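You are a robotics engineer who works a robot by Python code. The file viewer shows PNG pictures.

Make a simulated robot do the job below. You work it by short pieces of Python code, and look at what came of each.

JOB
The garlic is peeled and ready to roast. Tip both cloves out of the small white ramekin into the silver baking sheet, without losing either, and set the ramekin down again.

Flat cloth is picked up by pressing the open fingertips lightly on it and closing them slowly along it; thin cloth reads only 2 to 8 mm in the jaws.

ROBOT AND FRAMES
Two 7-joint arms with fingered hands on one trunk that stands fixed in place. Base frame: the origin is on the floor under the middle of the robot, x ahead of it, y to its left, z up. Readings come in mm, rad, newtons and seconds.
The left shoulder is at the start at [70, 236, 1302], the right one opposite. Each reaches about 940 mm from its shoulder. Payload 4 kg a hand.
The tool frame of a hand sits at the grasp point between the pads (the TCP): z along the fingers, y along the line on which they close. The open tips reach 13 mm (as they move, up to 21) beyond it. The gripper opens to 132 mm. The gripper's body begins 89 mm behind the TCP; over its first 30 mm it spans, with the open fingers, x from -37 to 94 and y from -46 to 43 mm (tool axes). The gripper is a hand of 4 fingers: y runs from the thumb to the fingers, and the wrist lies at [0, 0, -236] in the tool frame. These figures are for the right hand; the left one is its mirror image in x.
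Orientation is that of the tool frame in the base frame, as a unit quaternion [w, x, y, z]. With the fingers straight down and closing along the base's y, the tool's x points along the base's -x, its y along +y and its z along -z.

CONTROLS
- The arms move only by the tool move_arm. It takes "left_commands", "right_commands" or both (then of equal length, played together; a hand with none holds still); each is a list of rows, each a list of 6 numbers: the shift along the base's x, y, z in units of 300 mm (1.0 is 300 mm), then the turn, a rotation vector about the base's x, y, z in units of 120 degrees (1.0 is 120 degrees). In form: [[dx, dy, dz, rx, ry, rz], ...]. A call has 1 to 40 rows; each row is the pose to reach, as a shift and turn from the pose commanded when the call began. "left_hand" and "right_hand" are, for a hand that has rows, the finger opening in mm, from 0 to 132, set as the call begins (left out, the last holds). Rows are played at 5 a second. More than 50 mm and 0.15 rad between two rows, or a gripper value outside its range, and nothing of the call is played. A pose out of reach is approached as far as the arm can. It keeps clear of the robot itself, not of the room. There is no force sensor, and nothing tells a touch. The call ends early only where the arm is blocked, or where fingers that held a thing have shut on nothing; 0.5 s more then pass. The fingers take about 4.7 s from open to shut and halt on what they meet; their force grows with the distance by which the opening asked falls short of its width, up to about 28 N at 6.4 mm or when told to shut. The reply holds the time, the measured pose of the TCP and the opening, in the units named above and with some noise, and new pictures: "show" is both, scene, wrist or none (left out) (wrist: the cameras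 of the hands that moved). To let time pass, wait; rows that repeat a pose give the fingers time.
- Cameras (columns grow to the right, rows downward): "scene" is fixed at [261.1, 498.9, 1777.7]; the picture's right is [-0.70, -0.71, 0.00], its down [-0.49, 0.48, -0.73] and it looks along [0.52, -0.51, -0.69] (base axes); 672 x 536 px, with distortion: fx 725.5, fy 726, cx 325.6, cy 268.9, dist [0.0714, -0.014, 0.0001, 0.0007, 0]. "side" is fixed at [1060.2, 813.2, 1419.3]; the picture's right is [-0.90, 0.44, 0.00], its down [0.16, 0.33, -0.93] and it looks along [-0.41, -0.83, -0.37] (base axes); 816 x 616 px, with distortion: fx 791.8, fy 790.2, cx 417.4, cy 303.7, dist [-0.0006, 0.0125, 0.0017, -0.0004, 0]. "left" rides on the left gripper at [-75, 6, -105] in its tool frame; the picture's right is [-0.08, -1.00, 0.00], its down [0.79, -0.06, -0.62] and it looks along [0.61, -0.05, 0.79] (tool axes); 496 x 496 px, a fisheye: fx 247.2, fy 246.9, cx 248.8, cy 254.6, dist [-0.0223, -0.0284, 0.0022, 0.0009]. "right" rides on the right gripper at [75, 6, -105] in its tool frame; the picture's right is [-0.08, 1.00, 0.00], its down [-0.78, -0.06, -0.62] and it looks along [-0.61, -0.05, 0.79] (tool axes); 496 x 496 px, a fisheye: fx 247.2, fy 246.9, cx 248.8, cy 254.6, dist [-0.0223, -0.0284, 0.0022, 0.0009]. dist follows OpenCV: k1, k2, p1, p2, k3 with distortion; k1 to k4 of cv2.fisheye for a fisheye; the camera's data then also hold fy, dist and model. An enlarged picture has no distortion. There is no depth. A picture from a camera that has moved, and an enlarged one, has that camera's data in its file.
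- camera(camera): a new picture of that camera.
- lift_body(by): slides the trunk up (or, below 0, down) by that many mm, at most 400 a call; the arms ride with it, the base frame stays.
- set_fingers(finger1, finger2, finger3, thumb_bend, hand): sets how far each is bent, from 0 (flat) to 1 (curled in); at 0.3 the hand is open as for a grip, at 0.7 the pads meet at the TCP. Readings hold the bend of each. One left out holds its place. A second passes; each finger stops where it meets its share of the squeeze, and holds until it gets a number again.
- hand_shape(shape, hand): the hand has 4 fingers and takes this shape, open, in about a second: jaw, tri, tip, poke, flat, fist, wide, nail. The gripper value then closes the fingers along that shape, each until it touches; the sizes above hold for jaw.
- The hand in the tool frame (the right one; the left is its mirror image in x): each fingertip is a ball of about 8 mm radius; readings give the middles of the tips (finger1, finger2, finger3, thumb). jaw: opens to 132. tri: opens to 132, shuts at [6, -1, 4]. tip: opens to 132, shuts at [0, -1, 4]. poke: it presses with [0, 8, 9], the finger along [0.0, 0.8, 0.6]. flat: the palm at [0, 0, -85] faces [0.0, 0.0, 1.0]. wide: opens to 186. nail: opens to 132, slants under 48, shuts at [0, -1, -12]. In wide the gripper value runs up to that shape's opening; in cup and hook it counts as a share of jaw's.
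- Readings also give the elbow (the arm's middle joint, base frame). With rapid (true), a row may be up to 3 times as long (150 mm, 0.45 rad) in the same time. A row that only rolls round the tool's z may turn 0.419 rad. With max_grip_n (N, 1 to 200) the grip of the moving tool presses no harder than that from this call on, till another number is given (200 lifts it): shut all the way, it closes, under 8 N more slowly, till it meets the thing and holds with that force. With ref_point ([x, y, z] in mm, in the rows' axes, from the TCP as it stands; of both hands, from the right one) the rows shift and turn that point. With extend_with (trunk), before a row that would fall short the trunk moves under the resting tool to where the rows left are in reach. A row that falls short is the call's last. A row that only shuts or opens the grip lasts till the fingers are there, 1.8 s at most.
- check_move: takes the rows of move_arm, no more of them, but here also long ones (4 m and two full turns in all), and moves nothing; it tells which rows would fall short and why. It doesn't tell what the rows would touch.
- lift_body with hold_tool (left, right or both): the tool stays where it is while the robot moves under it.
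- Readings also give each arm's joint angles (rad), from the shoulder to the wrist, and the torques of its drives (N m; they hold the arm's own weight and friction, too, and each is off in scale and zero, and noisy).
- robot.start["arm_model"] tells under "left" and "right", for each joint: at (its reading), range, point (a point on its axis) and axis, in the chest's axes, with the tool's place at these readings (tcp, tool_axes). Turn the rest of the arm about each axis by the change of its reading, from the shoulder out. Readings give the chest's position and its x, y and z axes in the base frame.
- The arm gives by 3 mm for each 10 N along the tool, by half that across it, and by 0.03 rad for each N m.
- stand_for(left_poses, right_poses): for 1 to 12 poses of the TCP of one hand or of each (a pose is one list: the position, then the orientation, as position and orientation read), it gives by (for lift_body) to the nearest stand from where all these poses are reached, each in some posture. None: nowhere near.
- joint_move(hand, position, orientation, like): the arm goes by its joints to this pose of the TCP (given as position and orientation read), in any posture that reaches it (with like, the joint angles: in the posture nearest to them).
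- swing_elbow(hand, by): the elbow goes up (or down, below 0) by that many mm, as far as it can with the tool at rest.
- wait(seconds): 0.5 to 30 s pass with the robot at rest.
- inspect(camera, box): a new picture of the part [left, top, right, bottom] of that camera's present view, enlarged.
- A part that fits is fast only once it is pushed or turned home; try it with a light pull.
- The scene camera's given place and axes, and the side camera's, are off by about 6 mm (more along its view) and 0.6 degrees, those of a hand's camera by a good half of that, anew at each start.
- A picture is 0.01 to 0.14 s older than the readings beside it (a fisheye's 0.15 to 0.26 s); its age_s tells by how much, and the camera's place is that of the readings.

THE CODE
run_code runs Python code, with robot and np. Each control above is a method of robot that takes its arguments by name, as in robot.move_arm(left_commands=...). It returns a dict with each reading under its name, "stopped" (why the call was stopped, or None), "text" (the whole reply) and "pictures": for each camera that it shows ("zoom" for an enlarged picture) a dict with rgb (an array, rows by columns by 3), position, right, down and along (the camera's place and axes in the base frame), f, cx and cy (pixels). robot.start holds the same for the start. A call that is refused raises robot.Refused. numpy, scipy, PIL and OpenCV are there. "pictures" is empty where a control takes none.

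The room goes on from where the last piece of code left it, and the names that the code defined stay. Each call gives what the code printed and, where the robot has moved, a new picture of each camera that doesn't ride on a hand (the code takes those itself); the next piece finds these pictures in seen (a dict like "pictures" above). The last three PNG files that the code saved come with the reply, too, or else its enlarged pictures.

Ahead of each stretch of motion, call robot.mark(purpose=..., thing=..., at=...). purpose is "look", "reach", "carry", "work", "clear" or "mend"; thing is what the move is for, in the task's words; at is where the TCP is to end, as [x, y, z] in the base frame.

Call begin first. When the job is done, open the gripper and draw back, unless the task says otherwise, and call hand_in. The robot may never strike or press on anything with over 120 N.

Request:
begin()

```text
The code runs in /workdir/runs/start0.
t: 0.0
left_position: [366.9, 185.4, 1314.1]
left_orientation: [-0.001, 0.001, 1.0, 0.0]
left_finger_gap: 131.7
left_shape: jaw
left_bend: [0.3, 0.3, 0.3, 0.3]
left_fingertips: [[-22.7, 74.4, 4.5], [0.1, 74.0, 4.3], [22.7, 74.4, 5.0], [0.0, -76.4, 4.2]]
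left_joint angles: [-0.204, 2.557, 0.965, 2.094, -1.316, 1.058, -1.85]
left_joint torques: [7.01, 4.19, 3.07, -5.61, 0.04, -0.04, 0.02]
left_elbow: [147.2, 406.7, 1595.0]
right_position: [381.7, -152.4, 1294.4]
right_orientation: [-0.001, 0.0, 1.0, 0.0]
right_finger_gap: 131.7
right_shape: jaw
right_bend: [0.3, 0.3, 0.3, 0.3]
right_fingertips: [[23.3, 74.1, 5.6], [-0.3, 73.7, 5.2], [-22.9, 73.2, 4.7], [0.0, -75.2, 4.1]]
right_joint angles: [-0.461, 2.557, 1.229, 2.059, -1.447, 0.941, 1.37]
right_joint torques: [7.74, 3.28, 3.87, -4.78, -0.02, 0.06, 0.03]
right_elbow: [213.9, -400.3, 1573.1]
trunk travel left (down, up): [-781.0, 159.0]
chest position: [2.3, 1.2, 1302.1]
chest axes: [[1.0, -0.0002, -0.0023], [0.0002, 1.0, -0.0001], [0.0023, 0.0001, 1.0]]
at 0 s; pictures: scene, side
```

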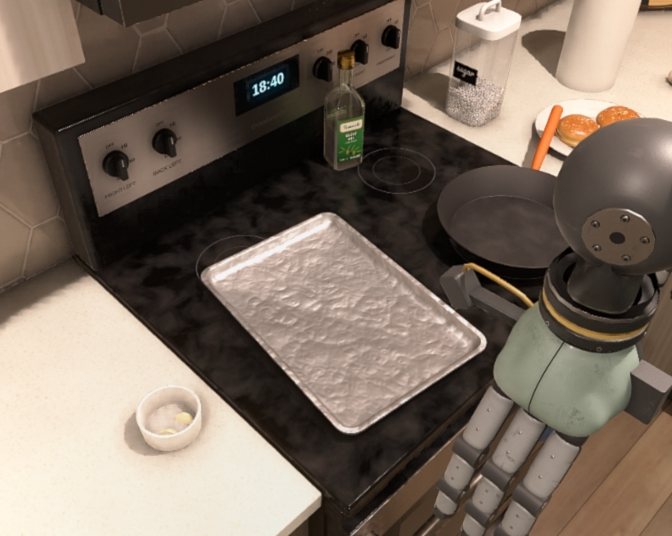

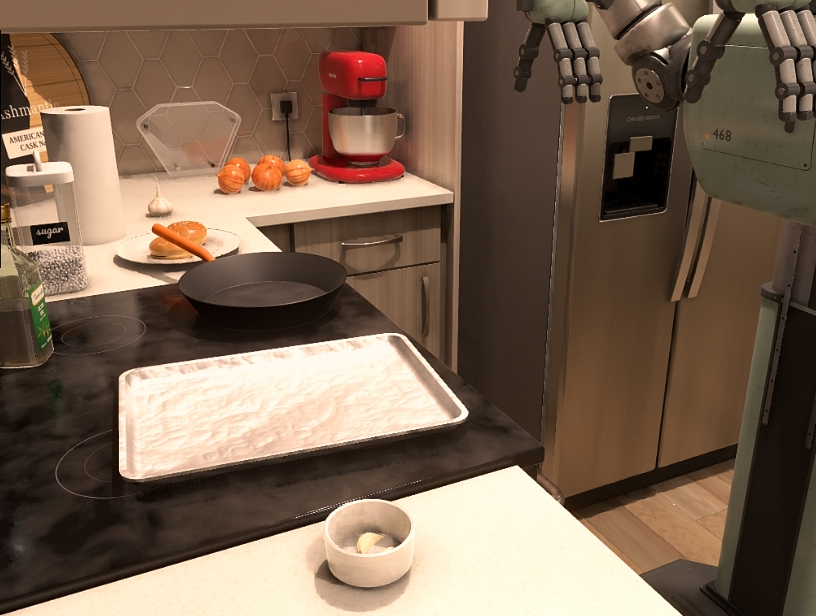

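```python
import cv2
from PIL import Image
print(robot.start.keys())
for k,v in robot.start['pictures'].items():
    print(k,{a:b for a,b in v.items() if a!='rgb'})
print(robot.start['arm_model'])
z1=robot.inspect(camera='scene',box=[115,365,225,475])
z2=robot.inspect(camera='side',box=[305,480,435,610])
for z in (z1,z2):
    print(z['text'])
    print({a:b for a,b in z['pictures']['zoom'].items() if a!='rgb'},z['pictures']['zoom']['rgb'].shape)
```

```text
dict_keys(['stopped', 'text', 't', 'left_position', 'left_orientation', 'left_finger_gap', 'left_shape', 'left_bend', 'left_fingertips', 'left_joint angles', 'left_joint torques', 'left_elbow', 'right_position', 'right_orientation', 'right_finger_gap', 'right_shape', 'right_bend', 'right_fingertips', 'right_joint angles', 'right_joint torques', 'right_elbow', 'trunk travel left (down, up)', 'chest position', 'chest axes', 'pictures', 'arm_model'])
scene {'position': array([ 261.1,  498.9, 1777.7]), 'right': array([-0.7015, -0.7127,  0.    ]), 'down': array([-0.4899,  0.4822, -0.7263]), 'along': array([ 0.5176, -0.5095, -0.6874]), 'f': 725.5, 'cx': 325.6, 'cy': 268.9, 'fy': 726.0, 'dist': array([ 0.0714, -0.014 ,  0.0001,  0.0007,  0.    ]), 'model': 'radial', 'age_s': 0.027}
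right {'position': array([ 307.8, -147.1, 1398.8]), 'right': array([0.0772, 0.997 , 0.0027]), 'down': array([ 0.786 , -0.0625,  0.6151]), 'along': array([ 0.6135, -0.0454, -0.7884]), 'f': 247.2, 'cx': 248.8, 'cy': 254.6, 'fy': 246.9, 'dist': array([-0.0223, -0.0284,  0.0022,  0.0009]), 'model': 'fisheye', 'age_s': 0.178}
left {'position': array([ 440.4,  191.6, 1417.4]), 'right': array([ 7.70e-02, -9.97e-01,  6.00e-04]), 'down': array([-0.784 , -0.0601,  0.6179]), 'along': array([-0.616 , -0.048 , -0.7863]), 'f': 247.2, 'cx': 248.8, 'cy': 254.6, 'fy': 246.9, 'dist': array([-0.0223, -0.0284,  0.0022,  0.0009]), 'model': 'fisheye', 'age_s': 0.212}
side {'position': array([1060.2,  813.2, 1419.3]), 'right': array([-0.8969,  0.4423,  0.    ]), 'down': array([ 0.1632,  0.3309, -0.9295]), 'along': array([-0.4111, -0.8336, -0.3689]), 'f': 791.8, 'cx': 417.4, 'cy': 303.7, 'fy': 790.2, 'dist': array([-0.0006,  0.0125,  0.0017, -0.0004,  0.    ]), 'model': 'radial', 'age_s': 0.031}
{'left': {'at': [-0.20438, 2.55726, 0.96587, 2.09387, -1.31598, 1.05767, -1.84987], 'range': [[-1.15192, 2.96706], [-0.40143, 2.56563], [-2.56563, 2.56563], [0.03491, 2.51327], [-1.46608, 1.46608], [-2.00713, 2.00713], [-3.00197, 3.00197]], 'point': [[67.0, 162.1, 0.4], [67.0, 235.4, 0.5], [84.4, 292.8, 85.6], [145.5, 405.4, 294.7], [294.1, 165.9, 287.9], [360.0, 184.8, 249.6], [360.2, 184.8, 194.6]], 'axis': [[0.0, -1.0, -0.0001], [0.9797, 0.0, -0.2007], [-0.1674, -0.5515, -0.8172], [0.7428, 0.4744, -0.4724], [-0.4688, -0.135, -0.8729], [-0.2753, 0.9614, -0.0009], [-0.0036, -0.0001, 1.0]], 'slides': [False, False, False, False, False, False, False], 'tcp': [360.8, 184.8, 13.2], 'tool_axes': [[-1.0, 0.0001, -0.0036], [0.0001, 1.0, 0.0001], [0.0036, 0.0001, -1.0]]}, 'right': {'at': [-0.46007, 2.55761, 1.22836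, 2.05931, -1.44688, 0.94108, 1.37096], 'range': [[-1.15192, 2.96706], [-0.40143, 2.56563], [-2.56563, 2.56563], [0.03491, 2.51327], [-1.46608, 1.46608], [-2.00713, 2.00713], [-3.00197, 3.00197]], 'point': [[67.0, -162.4, 0.4], [67.0, -235.6, 0.4], [105.4, -293.1, 78.4], [211.7, -402.5, 270.3], [312.6, -139.3, 275.9], [374.9, -151.9, 229.8], [375.0, -151.8, 174.8]], 'axis': [[0.0, -1.0, -0.0001], [-0.897, 0.0, 0.442], [0.3687, -0.5514, 0.7483], [-0.7632, 0.28, 0.5824], [0.5747, -0.1181, 0.8098], [0.199, 0.98, 0.0017], [0.0031, 0.0011, -1.0]], 'slides': [False, False, False, False, False, False, False], 'tcp': [375.6, -151.6, -6.5], 'tool_axes': [[-1.0, 0.0004, -0.0031], [0.0004, 1.0, 0.0011], [0.0031, 0.0011, -1.0]]}}
4.92 times; it has an f, cx and cy of its own
{'position': array([ 261.1,  498.9, 1777.7]), 'right': array([-0.7015, -0.7127,  0.    ]), 'down': array([-0.4899,  0.4822, -0.7263]), 'along': array([ 0.5176, -0.5095, -0.6874]), 'f': 3571.8, 'cx': 1097.0, 'cy': -469.7, 'age_s': 0.027} (538, 672, 3)
4.71 times; it has an f, cx and cy of its own
{'position': array([1060.2,  813.2, 1419.3]), 'right': array([-0.8969,  0.4423,  0.    ]), 'down': array([ 0.1632,  0.3309, -0.9295]), 'along': array([-0.4111, -0.8336, -0.3689]), 'f': 3731.4, 'cx': 631.0, 'cy': -831.6, 'age_s': 0.031} (612, 816, 3)
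at 0 s; pictures: 002_zoom.png, 003_zoom.png
```

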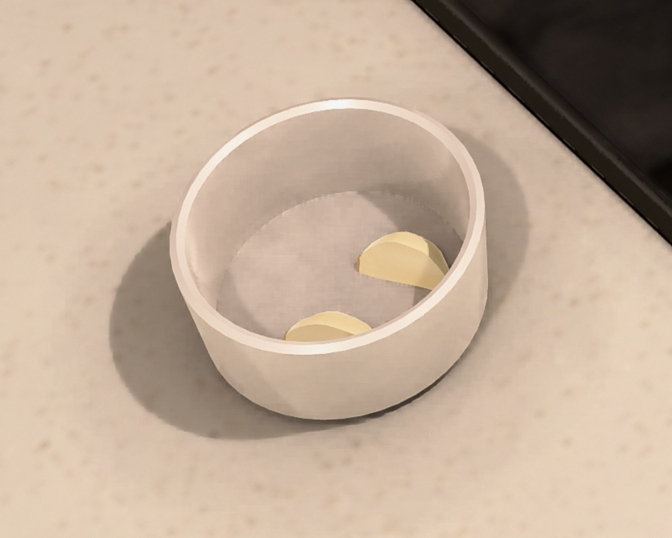

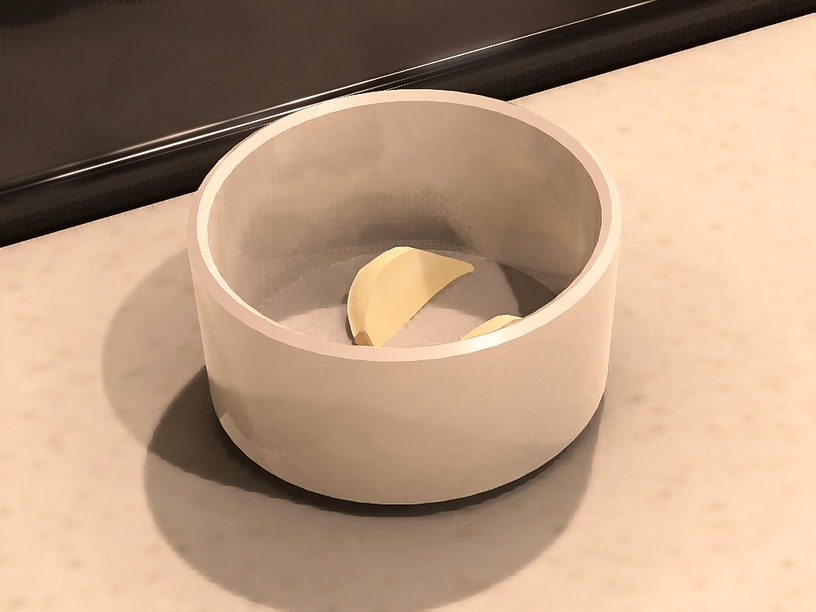

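```python
from scipy.optimize import least_squares
from scipy.spatial.transform import Rotation as Rot
def Rc(c): return np.array([c['right'],c['down'],c['along']]).T
def Kc(c): return np.array([[c['f'],0,c['cx']],[0,c.get('fy',c['f']),c['cy']],[0,0,1.]])
def ray(c,u,v):
    p=np.array([[[u,v]]],float)
    if c.get('model')=='fisheye': q=cv2.fisheye.undistortPoints(p,Kc(c),np.array(c['dist']))[0,0]
    elif 'dist' in c: q=cv2.undistortPoints(p,Kc(c),np.array(c['dist']))[0,0]
    else: q=[(u-c['cx'])/c['f'],(v-c['cy'])/c['f']]
    d=Rc(c)@np.array([q[0],q[1],1]); return np.array(c['position'],float),d/np.linalg.norm(d)
def proj(c,P):
    P=np.atleast_2d(P).astype(float); q=(P-c['position'])@Rc(c)
    if c.get('model')=='fisheye': return cv2.fisheye.projectPoints(q[None],np.zeros(3),np.zeros(3),Kc(c),np.array(c['dist']))[0][0]
    return cv2.projectPoints(q,np.zeros(3),np.zeros(3),Kc(c),np.array(c.get('dist',np.zeros(5))))[0][:,0]
def tri(*rs):
    A=sum(np.eye(3)-np.outer(d,d) for o,d in rs); b=sum((np.eye(3)-np.outer(d,d))@o for o,d in rs)
    p=np.linalg.solve(A,b); return p,[np.linalg.norm(np.cross(p-o,d)) for o,d in rs]
def onz(c,u,v,z):
    o,d=ray(c,u,v); return o+d*(z-o[2])/d[2]
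np.set_printoptions(precision=3,suppress=True,linewidth=150)
S=robot.start['pictures']['scene'];D=robot.start['pictures']['side']
Z1=z1['pictures']['zoom'];Z2=z2['pictures']['zoom']
for n,a,b in [('tray front left',(350,435),(470,417)),('front right',(488,345),(401,333)),('back right',(329,211),(120,372)),('back left',(200,275),(121,481)),('counter corner',(321,494),(517,466))]:
    print(n,tri(ray(S,*a),ray(D,*b)))
r1=[(170,248),(178,283),(205,320),(250,346),(305,354),(360,346),(420,317),(465,268),(485,205),(470,155),(430,117),(350,98),(280,109),(220,147),(185,193)]
r2=[(188,232),(200,280),(250,330),(320,356),(385,362),(470,353),(550,322),(605,268),(623,215),(605,165),(550,120),(480,96),(420,89),(340,97),(270,122),(215,168)]
def res(p):
    return np.array([np.linalg.norm(onz(c,u,v,p[2])[:2]-p[:2])-p[3] for c,rr in((Z1,r1),(Z2,r2)) for u,v in rr])
s=least_squares(res,[650,400,950,40]);print(s.x,s.fun)
for c,rr in((Z1,r1),(Z2,r2)):
    f=least_squares(lambda p:[np.linalg.norm(onz(c,u,v,s.x[2])[:2]-p[:2])-p[2] for u,v in rr],[650,400,40]);print(f.x,np.abs(f.fun).max())
Image.fromarray(np.hstack([robot.start['pictures'][k]['rgb'] for k in('left','right')])).save('hands.png')
```

```text
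tray front left (array([633.848,  86.587, 940.69 ]), [np.float64(3.446950961100397), np.float64(3.4469509611003084)])
front right (array([ 600.385, -177.795,  939.622]), [np.float64(1.761458297485506), np.float64(1.761458297485705)])
back right (array([ 996.352, -233.84 ,  937.761]), [np.float64(2.637559243971119), np.float64(2.6375592439708417)])
back left (array([1028.152,   37.226,  937.226]), [np.float64(1.8883199837779925), np.float64(1.8883199837781341)])
counter corner (array([613.081, 161.603, 908.843]), [np.float64(2.8917979857410288), np.float64(2.8917979857408205)])
[831.695 239.644 950.587  43.179] [-0.834 -2.106 -3.289 -3.81  -3.967 -3.377 -2.193 -0.87   1.547  2.813  3.822  3.996  4.242  2.281  0.435 -3.68  -2.457 -0.402  0.876  1.484  2.67
  3.736  3.686  3.972  2.983  1.133 -0.589 -1.498 -2.666 -3.446 -4.493]
[834.262 236.4    43.341] 0.600734611860176
[829.165 242.794  43.145] 0.45436390463633813
at 0 s; pictures: hands.png
```

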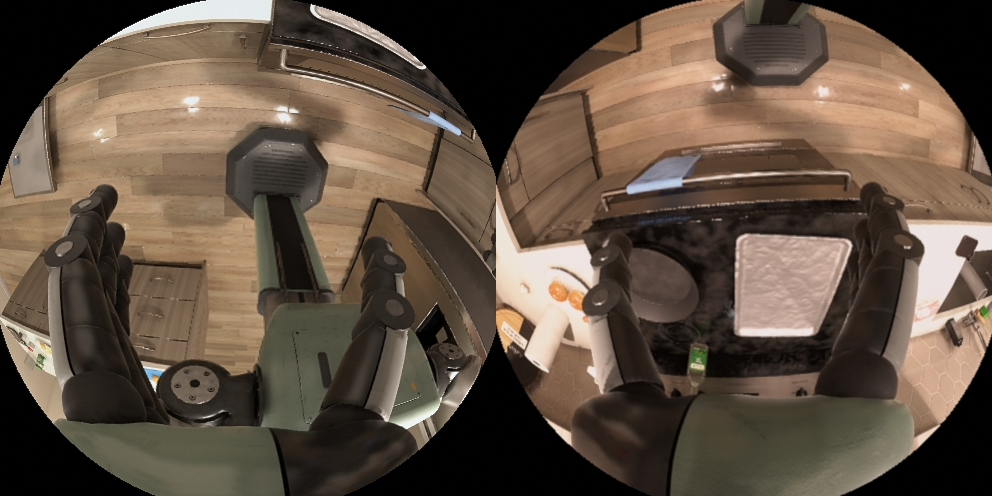

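```python
def circ(c,r,z,n=72):
    t=np.linspace(0,2*np.pi,n); return np.c_[c[0]+r*np.cos(t),c[1]+r*np.sin(t),np.full(n,z)]
for Z,c,uv in((Z1,(834.26,236.4),(335,420)),(Z2,(829.17,242.8),(405,504))):
    o,d=ray(Z,*uv)
    for r in(43.2,41,39):
        a=d[0]**2+d[1]**2;b=2*((o[:2]-c)@d[:2]);cc=((o[:2]-c)**2).sum()-r*r
        t=(-b-np.sqrt(b*b-4*a*cc))/2/a; print(r,950.6-(o+t*d)[2])
za=robot.inspect(camera='side',box=[660,0,816,140])
zb=robot.inspect(camera='side',box=[490,0,630,115])
zc=robot.inspect(camera='scene',box=[400,230,672,536])
def Rq(q): return Rot.from_quat([q[1],q[2],q[3],q[0]])
def qR(R):
    q=R.as_quat(); return [q[3],q[0],q[1],q[2]]
def tips(r,h='left'): return np.array(r[h+'_position'])+Rq(r[h+'_orientation']).apply(np.array(r[h+'_fingertips']))
def draw(c,P,name,col=(0,255,0),rad=None):
    im=c['rgb'].copy()
    for p,u in zip(np.atleast_2d(P),proj(c,P)):
        cv2.circle(im,(int(round(u[0])),int(round(u[1]))),1,col,-1)
        if rad: cv2.circle(im,(int(round(u[0])),int(round(u[1]))),int(round(rad*c['f']/((p-c['position'])@c['along']))),col,1)
    Image.fromarray(im).save(name)
draw(za['pictures']['zoom'],tips(robot.start),'a.png',rad=8)
draw(zb['pictures']['zoom'],tips(robot.start,'right'),'b.png',rad=8)
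draw(zc['pictures']['zoom'],tips(robot.start),'c.png',rad=8)
```

```text
43.2 32.64080052977795
41 35.99039327699802
39 39.04987427515721
43.2 33.345565848278966
41 35.27699472341931
39 37.03296487309103
at 0 s; pictures: a.png, b.png, c.png
```

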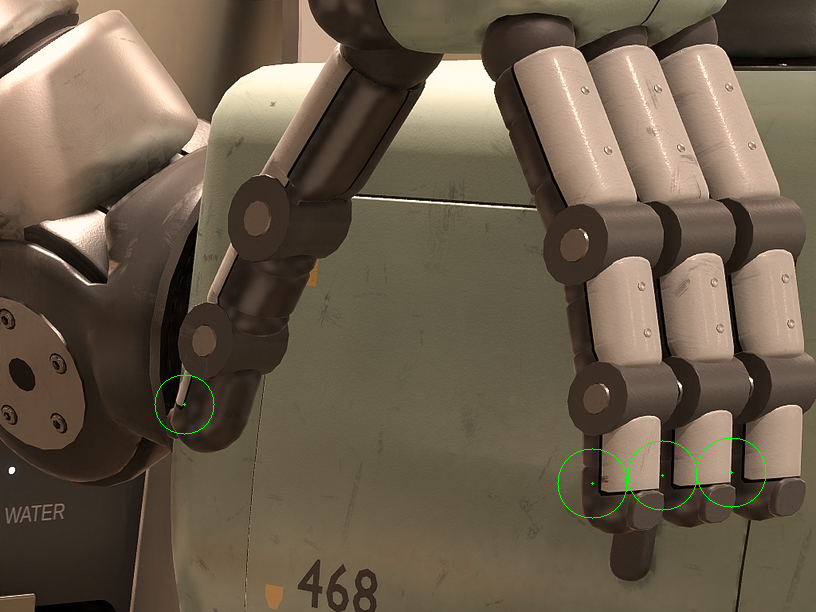

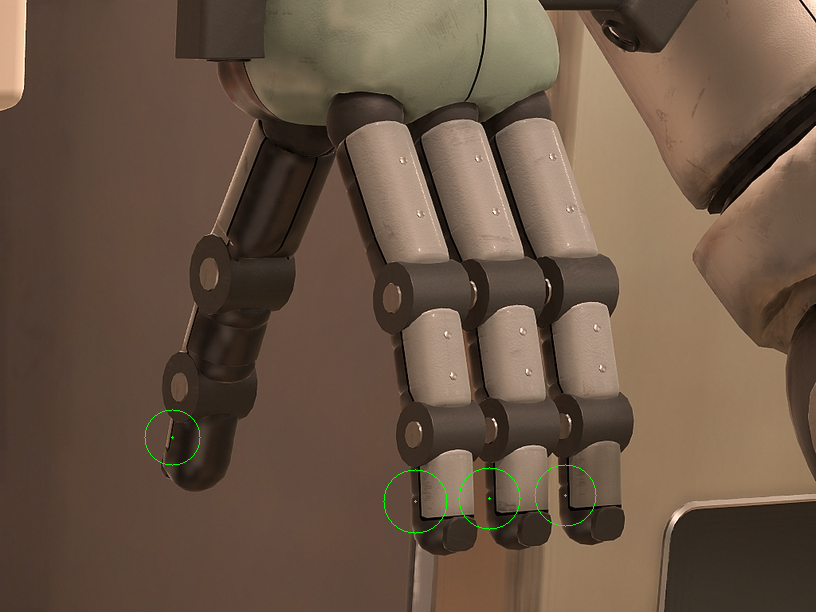

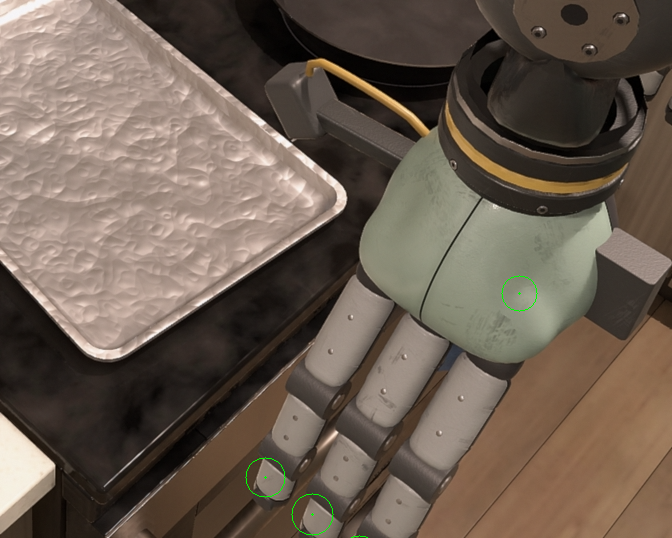

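```python
def zoom(cam,u,v,h):
    return robot.inspect(camera=cam,box=[int(u-h),int(v-h),int(u+h),int(v+h)])['pictures']['zoom']
def ortho(c,ctr,z,half=90,s=4):
    n=int(2*half*s); g=(np.arange(n)-n/2)/s
    Y,X=np.meshgrid(ctr[1]-g,ctr[0]-g)
    uv=proj(c,np.c_[X.ravel(),Y.ravel(),np.full(X.size,z)]).reshape(n,n,2).astype(np.float32)
    return cv2.remap(c['rgb'],uv[...,0],uv[...,1],cv2.INTER_LINEAR)
# shadow outline (same lamp) in both views
sh1=[(110,330),(118,290),(140,253),(120,378),(150,412),(195,433),(240,439)]
sh2=[(102,370),(110,325),(135,285),(170,258),(108,405),(125,435)]
for z in (902,905,908,911,914):
    out=[]
    for c,rr in((Z1,sh1),(Z2,sh2)):
        P=np.array([onz(c,u,v,z)[:2] for u,v in rr]); out.append(P)
    P1=out[0]-[834.26,236.4];P2=out[1]-[829.17,242.8]
    f=least_squares(lambda p:np.linalg.norm(P1-p[:2],axis=1)-p[2],[0,0,44])
    print(z,f.x,np.linalg.norm(P2-f.x[:2],axis=1)-f.x[2])
o1=ortho(Z1,(834.26,236.4),908);o2=ortho(Z2,(829.17,242.8),908)
Image.fromarray(np.hstack([o1,o2])).save('a.png')
C1=zoom('scene',321,490,45);C2=zoom('side',505,445,52)
Image.fromarray(C1['rgb']).save('b.png');Image.fromarray(C2['rgb']).save('c.png')
```

```text
902 [22.201 15.689 43.73 ] [20.248 29.655 37.158 41.22  12.248  4.215]
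905 [20.161 16.535 43.58 ] [19.561 28.281 35.173 38.76  12.137  4.646]
908 [18.122 17.38  43.43 ] [19.131 27.121 33.363 36.447 12.32   5.406]
911 [16.082 18.226 43.28 ] [18.966 26.186 31.744 34.296 12.794  6.482]
914 [14.042 19.071 43.13 ] [19.069 25.489 30.328 32.322 13.556  7.856]
at 0 s; pictures: a.png, b.png, c.png
```

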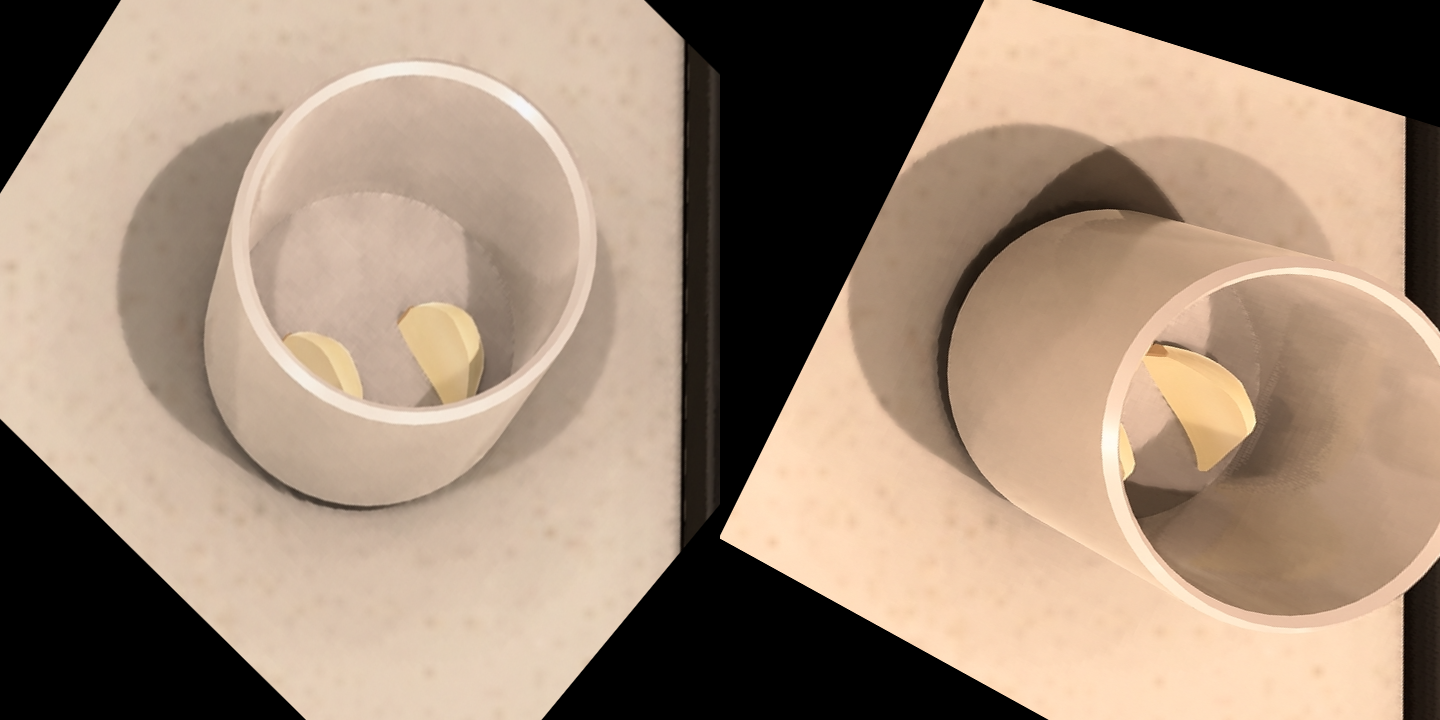

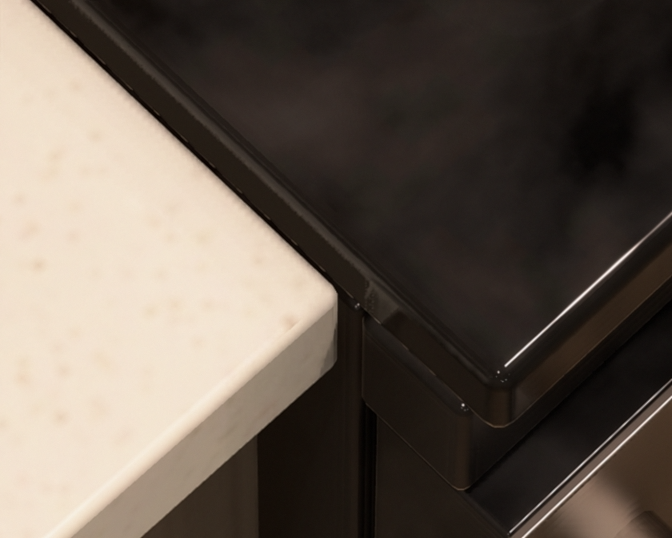

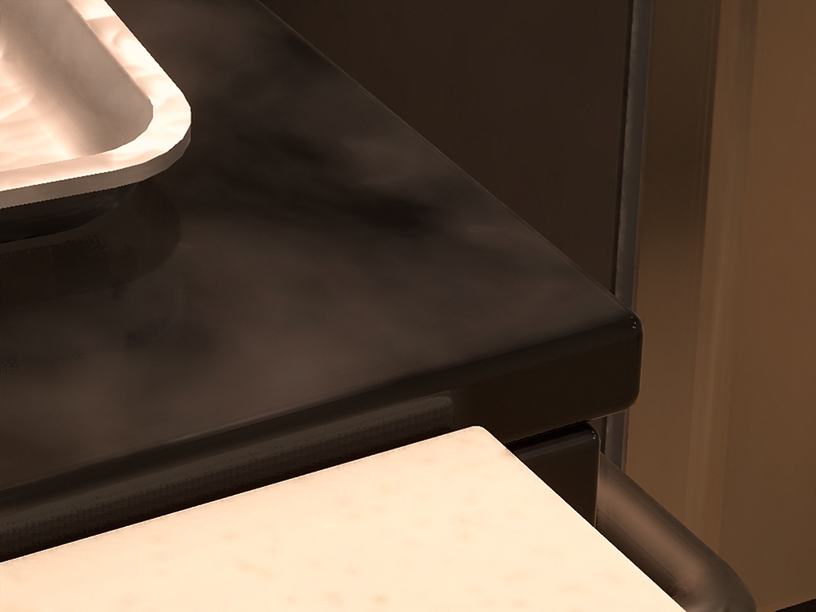

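```python
ZA,ZB,ZC=[z['pictures']['zoom'] for z in(za,zb,zc)]
def adj(c,p):
    c=dict(c);R=Rot.from_rotvec(np.radians(p[3:6])).as_matrix()
    c['position']=c['position']+p[:3]
    for k in('right','down','along'): c[k]=R@c[k]
    return c
tl,tr=tips(robot.start),tips(robot.start,'right')
obs_side=[(ZA,tl,[(612,504),(683,497),(750,490),(207,424)]),(ZB,tr,[(444,527),(518,522),(592,517),(198,463)])]
obs_scene=[(ZC,tl[:2],[(273,483),(319,519)])]
def ba(x):
    a,b=x[:6],x[6:12];rm=x[12:16];cn=x[16:19];sc=x[19:22]
    r=[a[:3]/5,a[3:]/0.45,b[:3]/5,b[3:]/0.45]
    for ob,p in((obs_side,b),(obs_scene,a)):
        for c,P,uv in ob:
            c=adj(c,p);d=np.linalg.norm(P[0]-c['position']);r.append(((proj(c,P)-uv)*d/c['f']/1.5).ravel())
    for c,rr in((adj(Z1,a),r1),(adj(Z2,b),r2)):
        r.append([(np.linalg.norm(onz(c,u,v,rm[2])[:2]-rm[:2])-rm[3])/0.7 for u,v in rr])
    for P,u1,u2 in((cn,(339,293),(480,425)),(sc,(503,378),(634,318))):
        r.append((proj(adj(C1,a),P)[0]-u1)/5);r.append((proj(adj(C2,b),P)[0]-u2)/5)
    r.append([(rm[2]-42.5-cn[2])/1.0])
    return np.concatenate(r)
B=least_squares(ba,np.r_[np.zeros(12),832,240,950,43,613,161,908,570,150,915])
print(B.x[:6],B.x[6:12],B.x[12:],B.cost,np.sqrt(np.diag(np.linalg.inv(B.jac.T@B.jac)))[12:16])
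AM=robot.start['arm_model']['left']
def fk(q,chest=(2.3,1.2,1302.1)):
    R=np.eye(3);t=np.zeros(3);pts=[]
    for i in range(7):
        p=np.array(AM['point'][i]);a=np.array(AM['axis'][i]);pts.append(R@p+t+chest)
        Ri=Rot.from_rotvec(a/np.linalg.norm(a)*(q[i]-AM['at'][i])).as_matrix()
        t=t+R@(p-Ri@p);R=R@Ri
    return R@np.array(AM['tcp'])+t+chest,Rot.from_matrix(R@np.array(AM['tool_axes']).T),np.array(pts)
lo,hi=np.array(AM['range']).T
def ik(p,R,q0,w=1.0,wm=0.0):
    def f(q):
        a,b,_=fk(q);return np.r_[a-p,300*(b*R.inv()).as_rotvec(),w*(q-q0),wm*((q-(lo+hi)/2)/(hi-lo)*2)**3]
    s=least_squares(f,np.clip(q0,lo+1e-3,hi-1e-3),bounds=(lo,hi));return s.x,np.linalg.norm(s.fun[:6])
Rdown=Rot.from_matrix(np.diag([-1.,1,-1]))
def Rg(pitch,yaw,roll=0): return Rot.from_euler('z',yaw,degrees=True)*Rot.from_euler('y',-(90-pitch),degrees=True)*Rdown*Rot.from_euler('z',roll,degrees=True)
P0=np.array(robot.start['left_position']);R0=Rq(robot.start['left_orientation'])
def rows(poses,P,R): return [list(np.r_[(np.array(p)-P)/300,np.degrees((r*R.inv()).as_rotvec())/120]) for p,r in poses]
for pitch in(30,40,50):
  for yaw in (0,-15):
    print(pitch,yaw,ik([832,240,938],Rg(pitch,yaw),np.array(AM['at']),0.3,2))
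    print(robot.check_move(left_commands=rows([([740,240,1040],Rg(pitch,yaw)),([832,240,938],Rg(pitch,yaw))],P0,R0))['text'])
```

```text
[ 1.813  0.865 -0.211 -0.167  0.009  0.391] [ 2.009 -2.678  1.813 -0.21   0.045  0.152] [833.521 240.707 957.084  43.035 616.642 160.903 914.82  575.413 153.107 923.551] 736.0685408445058 [2.213 2.87  2.371 0.227]
30 0 (array([-1.152,  2.566,  0.452,  1.619, -0.055, -0.464, -2.254]), np.float64(105.99366285968186))
left hand would fall short: row 2 (row 2: joint 1, 2 at its end (1 is at the shoulder); short by 121.0 mm and 0.0 rad; another posture of the arm reaches the last pose; with extend_with the robot looks for a place from which the rows are in reach)
left fingertips at the last pose, as now bent (base frame): [[846.0, 314.0, 955.0], [835.0, 314.0, 935.0], [823.0, 313.0, 915.0], [834.0, 164.0, 936.0]]
30 -15 (array([-1.152,  2.566,  0.373,  1.564,  0.133, -0.296, -2.437]), np.float64(97.39114109356673))
left hand would fall short: row 2 (row 2: joint 1, 2 at its end (1 is at the shoulder); short by 101.0 mm and 0.0 rad; another posture of the arm reaches the last pose; with extend_with the robot looks for a place from which the rows are in reach)
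left fingertips at the last pose, as now bent (base frame): [[865.0, 307.0, 955.0], [854.0, 310.0, 935.0], [843.0, 313.0, 915.0], [814.0, 165.0, 936.0]]
40 0 (array([-1.152,  2.566,  0.507,  1.571, -0.182, -0.318, -2.218]), np.float64(100.6007123796546))
left hand would fall short: row 2 (row 2: joint 1, 2 at its end (1 is at the shoulder); short by 116.0 mm and 0.0 rad; another posture of the arm reaches the last pose; with extend_with the robot looks for a place from which the rows are in reach)
left fingertips at the last pose, as now bent (base frame): [[849.0, 314.0, 952.0], [834.0, 314.0, 934.0], [820.0, 313.0, 917.0], [834.0, 164.0, 935.0]]
40 -15 (array([-1.152,  2.566,  0.437,  1.521, -0.017, -0.171, -2.414]), np.float64(91.10909638604925))
left hand would fall short: row 2 (row 2: joint 1, 2 at its end (1 is at the shoulder); short by 93.0 mm and 0.0 rad; another posture of the arm reaches the last pose; with extend_with the robot looks for a place from which the rows are in reach)
left fingertips at the last pose, as now bent (base frame): [[868.0, 306.0, 952.0], [853.0, 310.0, 934.0], [839.0, 314.0, 917.0], [814.0, 165.0, 935.0]]
50 0 (array([-1.152,  2.566,  0.559,  1.52 , -0.298, -0.166, -2.203]), np.float64(103.36059884389444))
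left hand would fall short: row 2 (row 2: joint 1, 2 at its end (1 is at the shoulder); short by 126.0 mm and 0.0 rad; another posture of the arm reaches the last pose; with extend_with the robot looks for a place from which the rows are in reach)
left fingertips at the last pose, as now bent (base frame): [[851.0, 314.0, 948.0], [834.0, 314.0, 934.0], [816.0, 313.0, 919.0], [833.0, 164.0, 935.0]]
50 -15 (array([-1.152,  2.566,  0.502,  1.477, -0.164, -0.042, -2.411]), np.float64(94.28536000206118))
left hand would fall short: row 2 (row 2: joint 1, 2 at its end (1 is at the shoulder); short by 101.0 mm and 0.0 rad; another posture of the arm reaches the last pose; with extend_with the robot looks for a place from which the rows are in reach)
left fingertips at the last pose, as now bent (base frame): [[870.0, 306.0, 948.0], [853.0, 310.0, 934.0], [836.0, 315.0, 919.0], [814.0, 165.0, 935.0]]
at 0 s; pictures: scene, side
```

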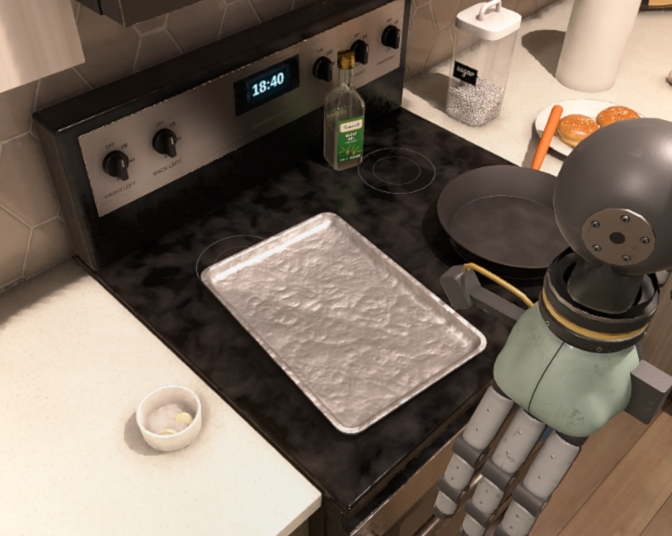

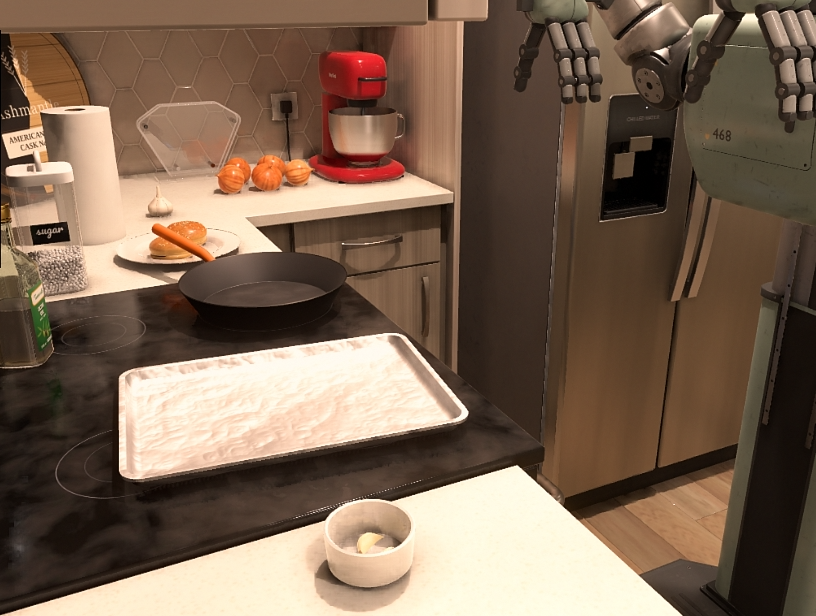

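```python
print(B.fun)
rng=np.random.default_rng(0)
sols=[]
for i in range(40):
    q0=rng.uniform(lo,hi);q,e=ik([833,240,942],Rg(40,-10),q0,0.05,3)
    if e<2 and not any(np.abs(q-s).max()<0.3 for s in sols): sols.append(q);print(q,e,fk(q)[2][3])
```

```text
[  0.363   0.173  -0.042  -0.371   0.02    0.87    0.402  -0.536   0.363  -0.466   0.1     0.339   0.898   0.038   0.671  -0.078   1.122   0.594
  -0.146   0.037  26.246  -1.508  -0.886   0.029 -27.712   1.454  -0.62   -0.439  -0.189  -0.222   0.029   0.363   0.166  -0.062  -0.138   0.1
  -0.022   0.132   0.159  -0.374   0.222  -0.041  -0.025  -0.268   0.9    -0.097  -0.568  -0.506  -0.158   0.619   0.468  -0.172  -0.173   0.075
  -0.491   0.375   0.212  -0.221  -0.333   0.121   0.372   0.445  -0.719   0.19   -0.139   0.057   0.348   0.079  -0.415   0.323   0.254  -0.236]
[ 1.626 -0.356  2.26   1.13   0.519 -0.435 -1.   ] 0.0651302591281073 [ 403.793  138.253 1301.74 ]
[ 1.534  0.569 -2.082  1.161 -0.29  -0.231 -2.695] 0.021737250445859217 [ 375.832  400.695 1276.595]
[ 0.654  0.156 -0.04   1.143 -0.437 -0.868  1.874] 0.004493927083433654 [ 303.639  289.294 1049.804]
at 0 s; pictures: none, as the robot has not moved
```

```python
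obs_side[1]=(ZB,tr,[(592,517),(518,522),(444,527),(198,463)])
B=least_squares(ba,B.x)
print(B.x[:6],B.x[6:12],B.x[12:],B.cost,np.sqrt(np.diag(np.linalg.inv(B.jac.T@B.jac)))[12:16])
Sa,Da=adj(S,B.x[:6]),adj(D,B.x[6:12])
for n,a,b in [('tray front left',(350,435),(470,417)),('front right',(488,345),(401,333)),('back right',(329,211),(120,372)),('back left',(200,275),(121,481)),('upper cab',(85,62),(487,20))]:
    print(n,tri(ray(Sa,*a),ray(Da,*b)))
print('cab corner on z',[onz(Sa,85,62,z) for z in (1370,1400,1430)])
RG=Rg(42,-10);zt=RG.apply([0,0,1])
G=np.array([B.x[12],B.x[13],B.x[18]+30])-5*zt
PRE=G-100*zt+[0,0,15]
print(G,PRE)
qpre,e=ik(PRE,RG,np.array([0.6,0.5,-0.5,1.4,0,-0.9,1.6]),1,3);print(qpre,e)
qs=np.array(AM['at'])
for s in np.linspace(0,1,11):
    p,R,pts=fk(qs+(qpre-qs)*s);print(round(s,1),p,R.apply([0,0,1]),R.apply([0,1,0]),pts[3])
q=qpre
for p,R in[(G,RG),([830,0,1040],Rg(42,-25)),([825,-30,1040],Rg(25,-25,60)),([825,-50,1040],Rg(10,-25,110)),([825,-60,1040],Rg(0,-25,145)),([825,-60,1045],Rg(-5,-25,160))]:
    q,e=ik(p,R,q,1,2);print(q,e,fk(q)[2][3])
```

```text
[ 1.009  1.069  0.917 -0.129 -0.033  0.442] [ 3.174  1.498  3.448 -0.227 -0.076  0.254] [835.409 241.111 955.788  43.223 617.889 161.031 913.418 576.503 153.101 922.001] 4.287134457968191 [2.21  2.876 2.372 0.227]
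tray front left (array([639.735,  87.004, 945.199]), [np.float64(0.3773070974023468), np.float64(0.37730709740254625)])
front right (array([ 608.057, -176.538,  945.477]), [np.float64(1.1621085895174477), np.float64(1.1621085895172503)])
back right (array([1003.511, -228.666,  944.947]), [np.float64(0.5234149536499465), np.float64(0.523414953650095)])
back left (array([1033.823,   41.404,  943.228]), [np.float64(1.4748908624376103), np.float64(1.4748908624374342)])
upper cab (array([ 767.655,  273.219, 1449.562]), [np.float64(50.41749209604934), np.float64(50.417492096049365)])
cab corner on z [array([1016.443,  155.47 , 1370.   ]), array([ 961.061,  180.762, 1400.   ]), array([ 905.679,  206.055, 1430.   ])]
[831.749 241.756 946.764] [ 758.564  254.661 1028.677]
[ 0.574 -0.008  0.281  1.573 -0.739 -1.292  1.894] 0.040950878055508635
0.0 [ 363.1  186.  1315.3] [ 0.004  0.    -1.   ] [0. 1. 0.] [ 147.8  406.6 1596.8]
0.1 [ 432.814  229.162 1356.799] [ 0.302 -0.212 -0.929] [-0.413  0.849 -0.328] [ 119.691  479.015 1548.182]
0.2 [ 491.477  292.699 1396.835] [ 0.571 -0.337 -0.748] [-0.639  0.389 -0.663] [  98.778  535.133 1480.429]
0.3 [ 537.616  372.736 1420.763] [ 0.779 -0.354 -0.518] [-0.612 -0.248 -0.751] [  89.003  571.106 1399.2  ]
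0.4 [ 573.973  457.809 1415.695] [ 0.911 -0.272 -0.311] [-0.395 -0.793 -0.464] [  92.625  584.437 1311.514]
0.5 [ 606.258  530.705 1375.525] [ 0.974 -0.131 -0.182] [-0.115 -0.989  0.096] [ 109.915  574.16  1225.032]
0.6 [ 640.211  572.545 1303.991] [ 0.987  0.011 -0.161] [ 0.115 -0.744  0.658] [ 139.091  540.921 1147.261]
0.7 [ 678.222  567.915 1214.457] [ 0.966  0.1   -0.238] [ 0.253 -0.188  0.949] [ 176.506  486.937 1084.773]
0.8 [ 717.061  509.464 1126.361] [ 0.92   0.104 -0.378] [0.304 0.418 0.856] [ 217.075  415.856 1042.528]
0.9 [ 747.868  400.484 1059.564] [ 0.845  0.019 -0.534] [0.279 0.837 0.47 ] [ 254.877  332.51  1023.374]
1.0 [ 758.583  254.656 1028.662] [ 0.732 -0.129 -0.669] [0.174 0.985 0.   ] [ 283.877  242.588 1027.787]
[ 0.67   0.12   0.018  1.142 -0.433 -0.939  1.812] 0.004383973353363792 [ 308.397  278.712 1052.289]
[ 0.881 -0.08  -0.256  1.069 -0.519 -1.037  1.997] 0.006593758286751961 [ 355.483  200.861 1106.621]
[ 0.898  0.198 -0.835  1.229 -0.3   -0.629  1.397] 0.005130371121985365 [ 352.771  282.156 1104.722]
[ 0.982  0.267 -1.27   1.2    0.163 -0.411  0.678] 0.006425295197739906 [ 359.994  299.372 1120.55 ]
[ 0.996  0.212 -1.451  1.073  0.451 -0.279  0.113] 0.005500027897913169 [ 362.081  279.345 1118.106]
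[ 0.966  0.175 -1.448  1.002  0.55  -0.19  -0.174] 0.004576784245081535 [ 357.557  266.555 1108.699]
at 0 s; pictures: none, as the robot has not moved
```

```python
L=robot.camera(camera='left')['pictures']['left']
Rr=robot.camera(camera='right')['pictures']['right']
Image.fromarray(L['rgb']).resize((992,992),Image.LANCZOS).save('a.png')
Image.fromarray(Rr['rgb']).resize((992,992),Image.LANCZOS).save('b.png')
for u in[(205,265),(48,330),(50,110),(50,195)]:
    print(u,onz(L,*u,0),onz(L,*u,915))
```

```text
(205, 265) [-796.409  430.693    0.   ] [  2.011 276.347 915.   ]
(48, 330) [-2469.442  3228.194     0.   ] [-590.999 1267.926  915.   ]
(50, 110) [ 524.998 1612.38     0.   ] [470.386 695.198 915.   ]
(50, 195) [-181.779 1752.971    0.   ] [219.867 745.031 915.   ]
at 0 s; pictures: a.png, b.png
```

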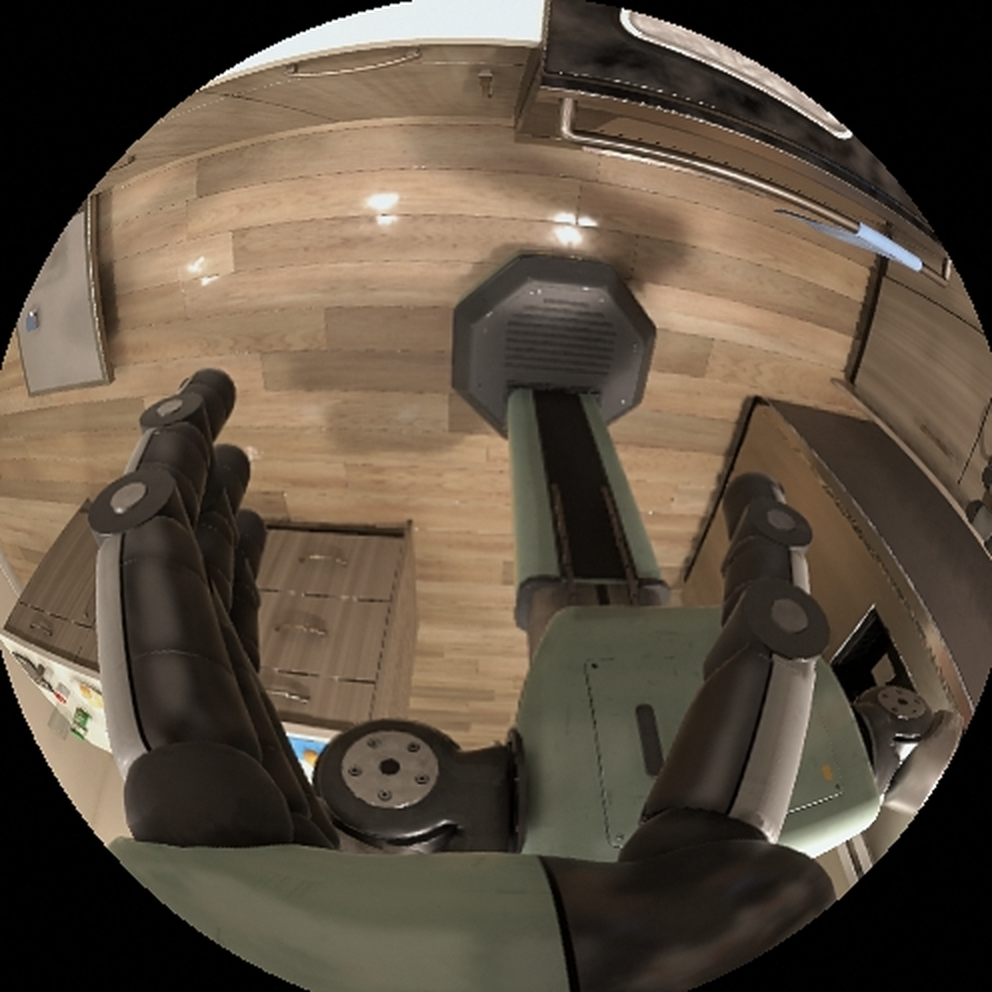

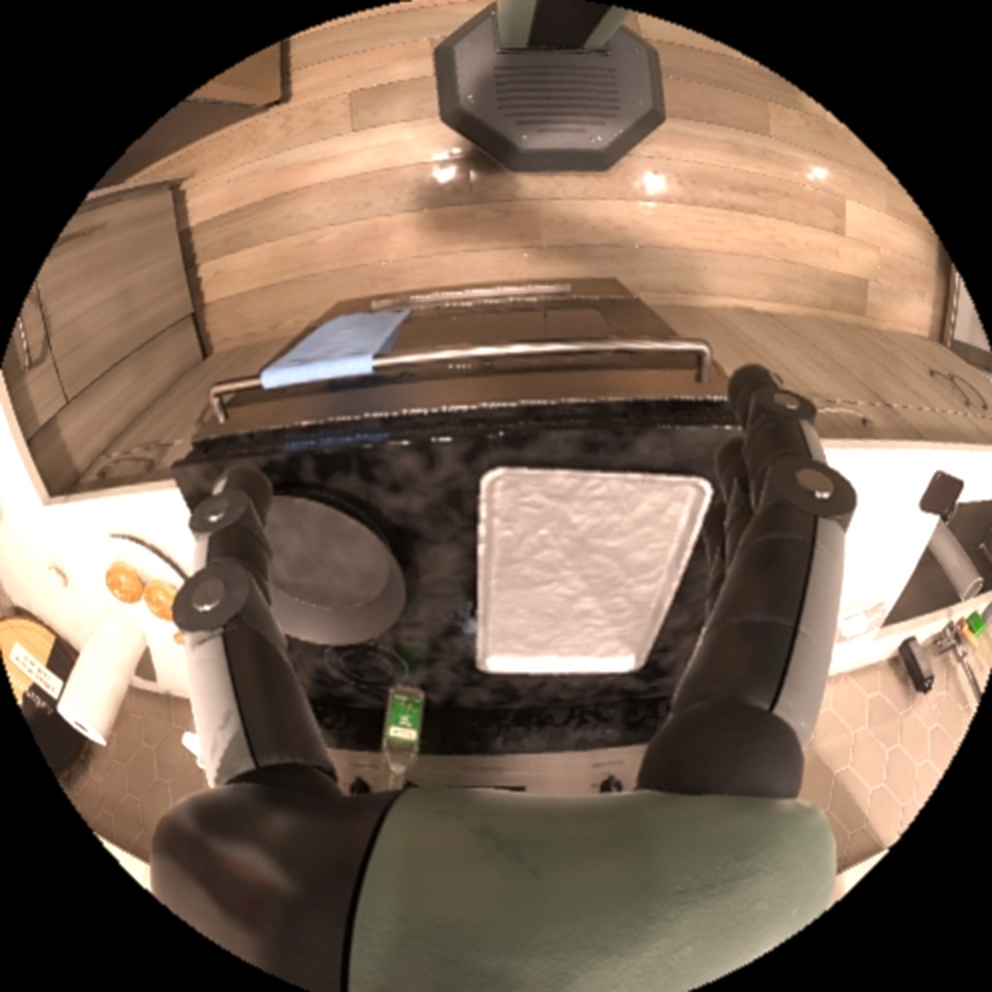

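```python
PRE=G-105*zt+[0,0,15]
robot.mark(purpose='reach',thing='small white ramekin',at=[float(v) for v in G])
try:
    r=robot.joint_move(hand='left',position=[float(v) for v in PRE],orientation=[float(v) for v in qR(RG)],like=[0.7,0.45,-0.5,1.55,-0.1,-1.2,1.6])
    print(r['text'])
except robot.Refused as e: print('refused',e)
```

```text
t: 6.2
left_position: [756.3, 254.3, 1031.4]
left_orientation: [0.406, 0.078, 0.91, -0.034]
left_finger_gap: 131.8
left_shape: jaw
left_bend: [0.3, 0.3, 0.3, 0.3]
left_fingertips: [[-22.7, 74.4, 4.5], [0.1, 74.0, 4.3], [22.7, 74.4, 5.0], [0.0, -76.4, 4.2]]
left_joint angles: [0.586, 0.094, 0.215, 1.576, -0.953, -1.243, 2.19]
left_joint torques: [14.15, 3.58, -0.15, 6.96, 0.56, 0.79, 0.01]
left_elbow: [287.5, 272.1, 1031.3]
right_position: [381.6, -152.2, 1294.5]
right_orientation: [-0.001, 0.0, 1.0, 0.0]
right_finger_gap: 131.7
right_shape: jaw
right_bend: [0.3, 0.3, 0.3, 0.3]
right_fingertips: [[23.3, 74.1, 5.6], [-0.3, 73.7, 5.2], [-22.9, 73.2, 4.7], [0.0, -75.2, 4.1]]
right_joint angles: [-0.457, 2.557, 1.229, 2.063, -1.445, 0.944, 1.374]
right_joint torques: [7.75, 2.78, 3.94, -4.89, -0.03, 0.06, 0.03]
right_elbow: [215.5, -403.3, 1571.0]
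trunk travel left (down, up): [-781.0, 159.0]
chest position: [4.6, 1.0, 1302.1]
chest axes: [[1.0, 0.0, -0.0032], [0.0, 1.0, -0.0002], [0.0032, 0.0002, 1.0]]
at 6 s; pictures: scene, side
```

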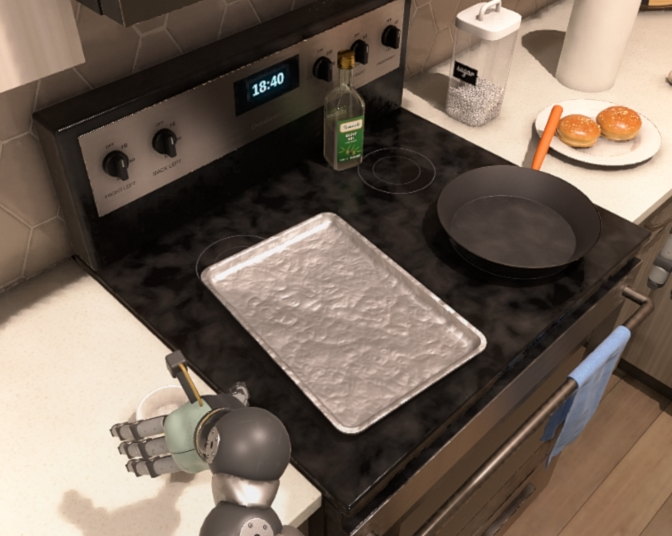

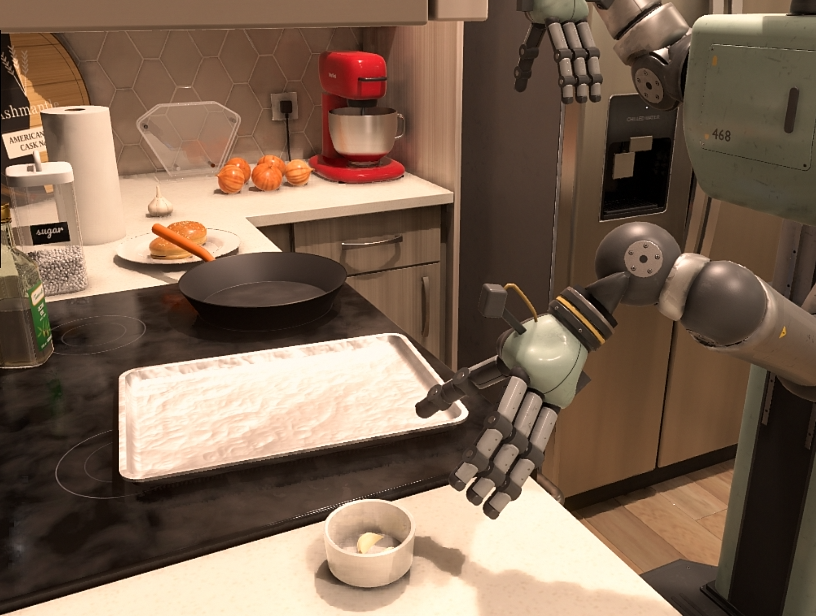

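```python
r_pre=r
tp=tips(r_pre);print(tp)
E1=robot.inspect(camera='side',box=[400,385,540,530])['pictures']['zoom']
E2=robot.inspect(camera='scene',box=[100,365,260,490])['pictures']['zoom']
L1=robot.camera(camera='left')['pictures']['left']
print(proj(L1,B.x[12:15]))
u,v=proj(L1,B.x[12:15])[0]
E3=zoom('left',u,v,85)
draw(adj(E1,B.x[6:12]),tp,'a.png',rad=8)
draw(adj(E2,B.x[:6]),tp,'b.png',rad=8)
draw(E3,circ(B.x[12:14],B.x[15],B.x[14]),'d.png')
draw(L1,np.vstack([tp,circ(B.x[12:14],B.x[15],B.x[14],24)]),'e.png')
a=Image.open('d.png');b=Image.open('e.png');im=Image.new('RGB',(a.width+b.width,max(a.height,b.height)));im.paste(a,(0,0));im.paste(b,(a.width,0))
import os;os.remove('d.png');os.remove('e.png')
im.save('c.png');print(a.size)
print(proj(adj(E1,B.x[6:12]),tp),proj(adj(E2,B.x[:6]),tp))
```

```text
[[ 787.156  324.464 1045.393]
 [ 771.934  326.702 1028.561]
 [ 757.639  329.592 1011.277]
 [ 746.428  178.48  1028.483]]
[[250.781 174.12 ]]
(496, 496)
[[360.436 391.528]
 [430.95  449.326]
 [496.964 510.146]
 [215.703  98.468]] [[ 95.826 279.608]
 [129.963 351.331]
 [160.394 422.854]
 [594.41  109.904]]
at 6 s; pictures: a.png, b.png, c.png
```

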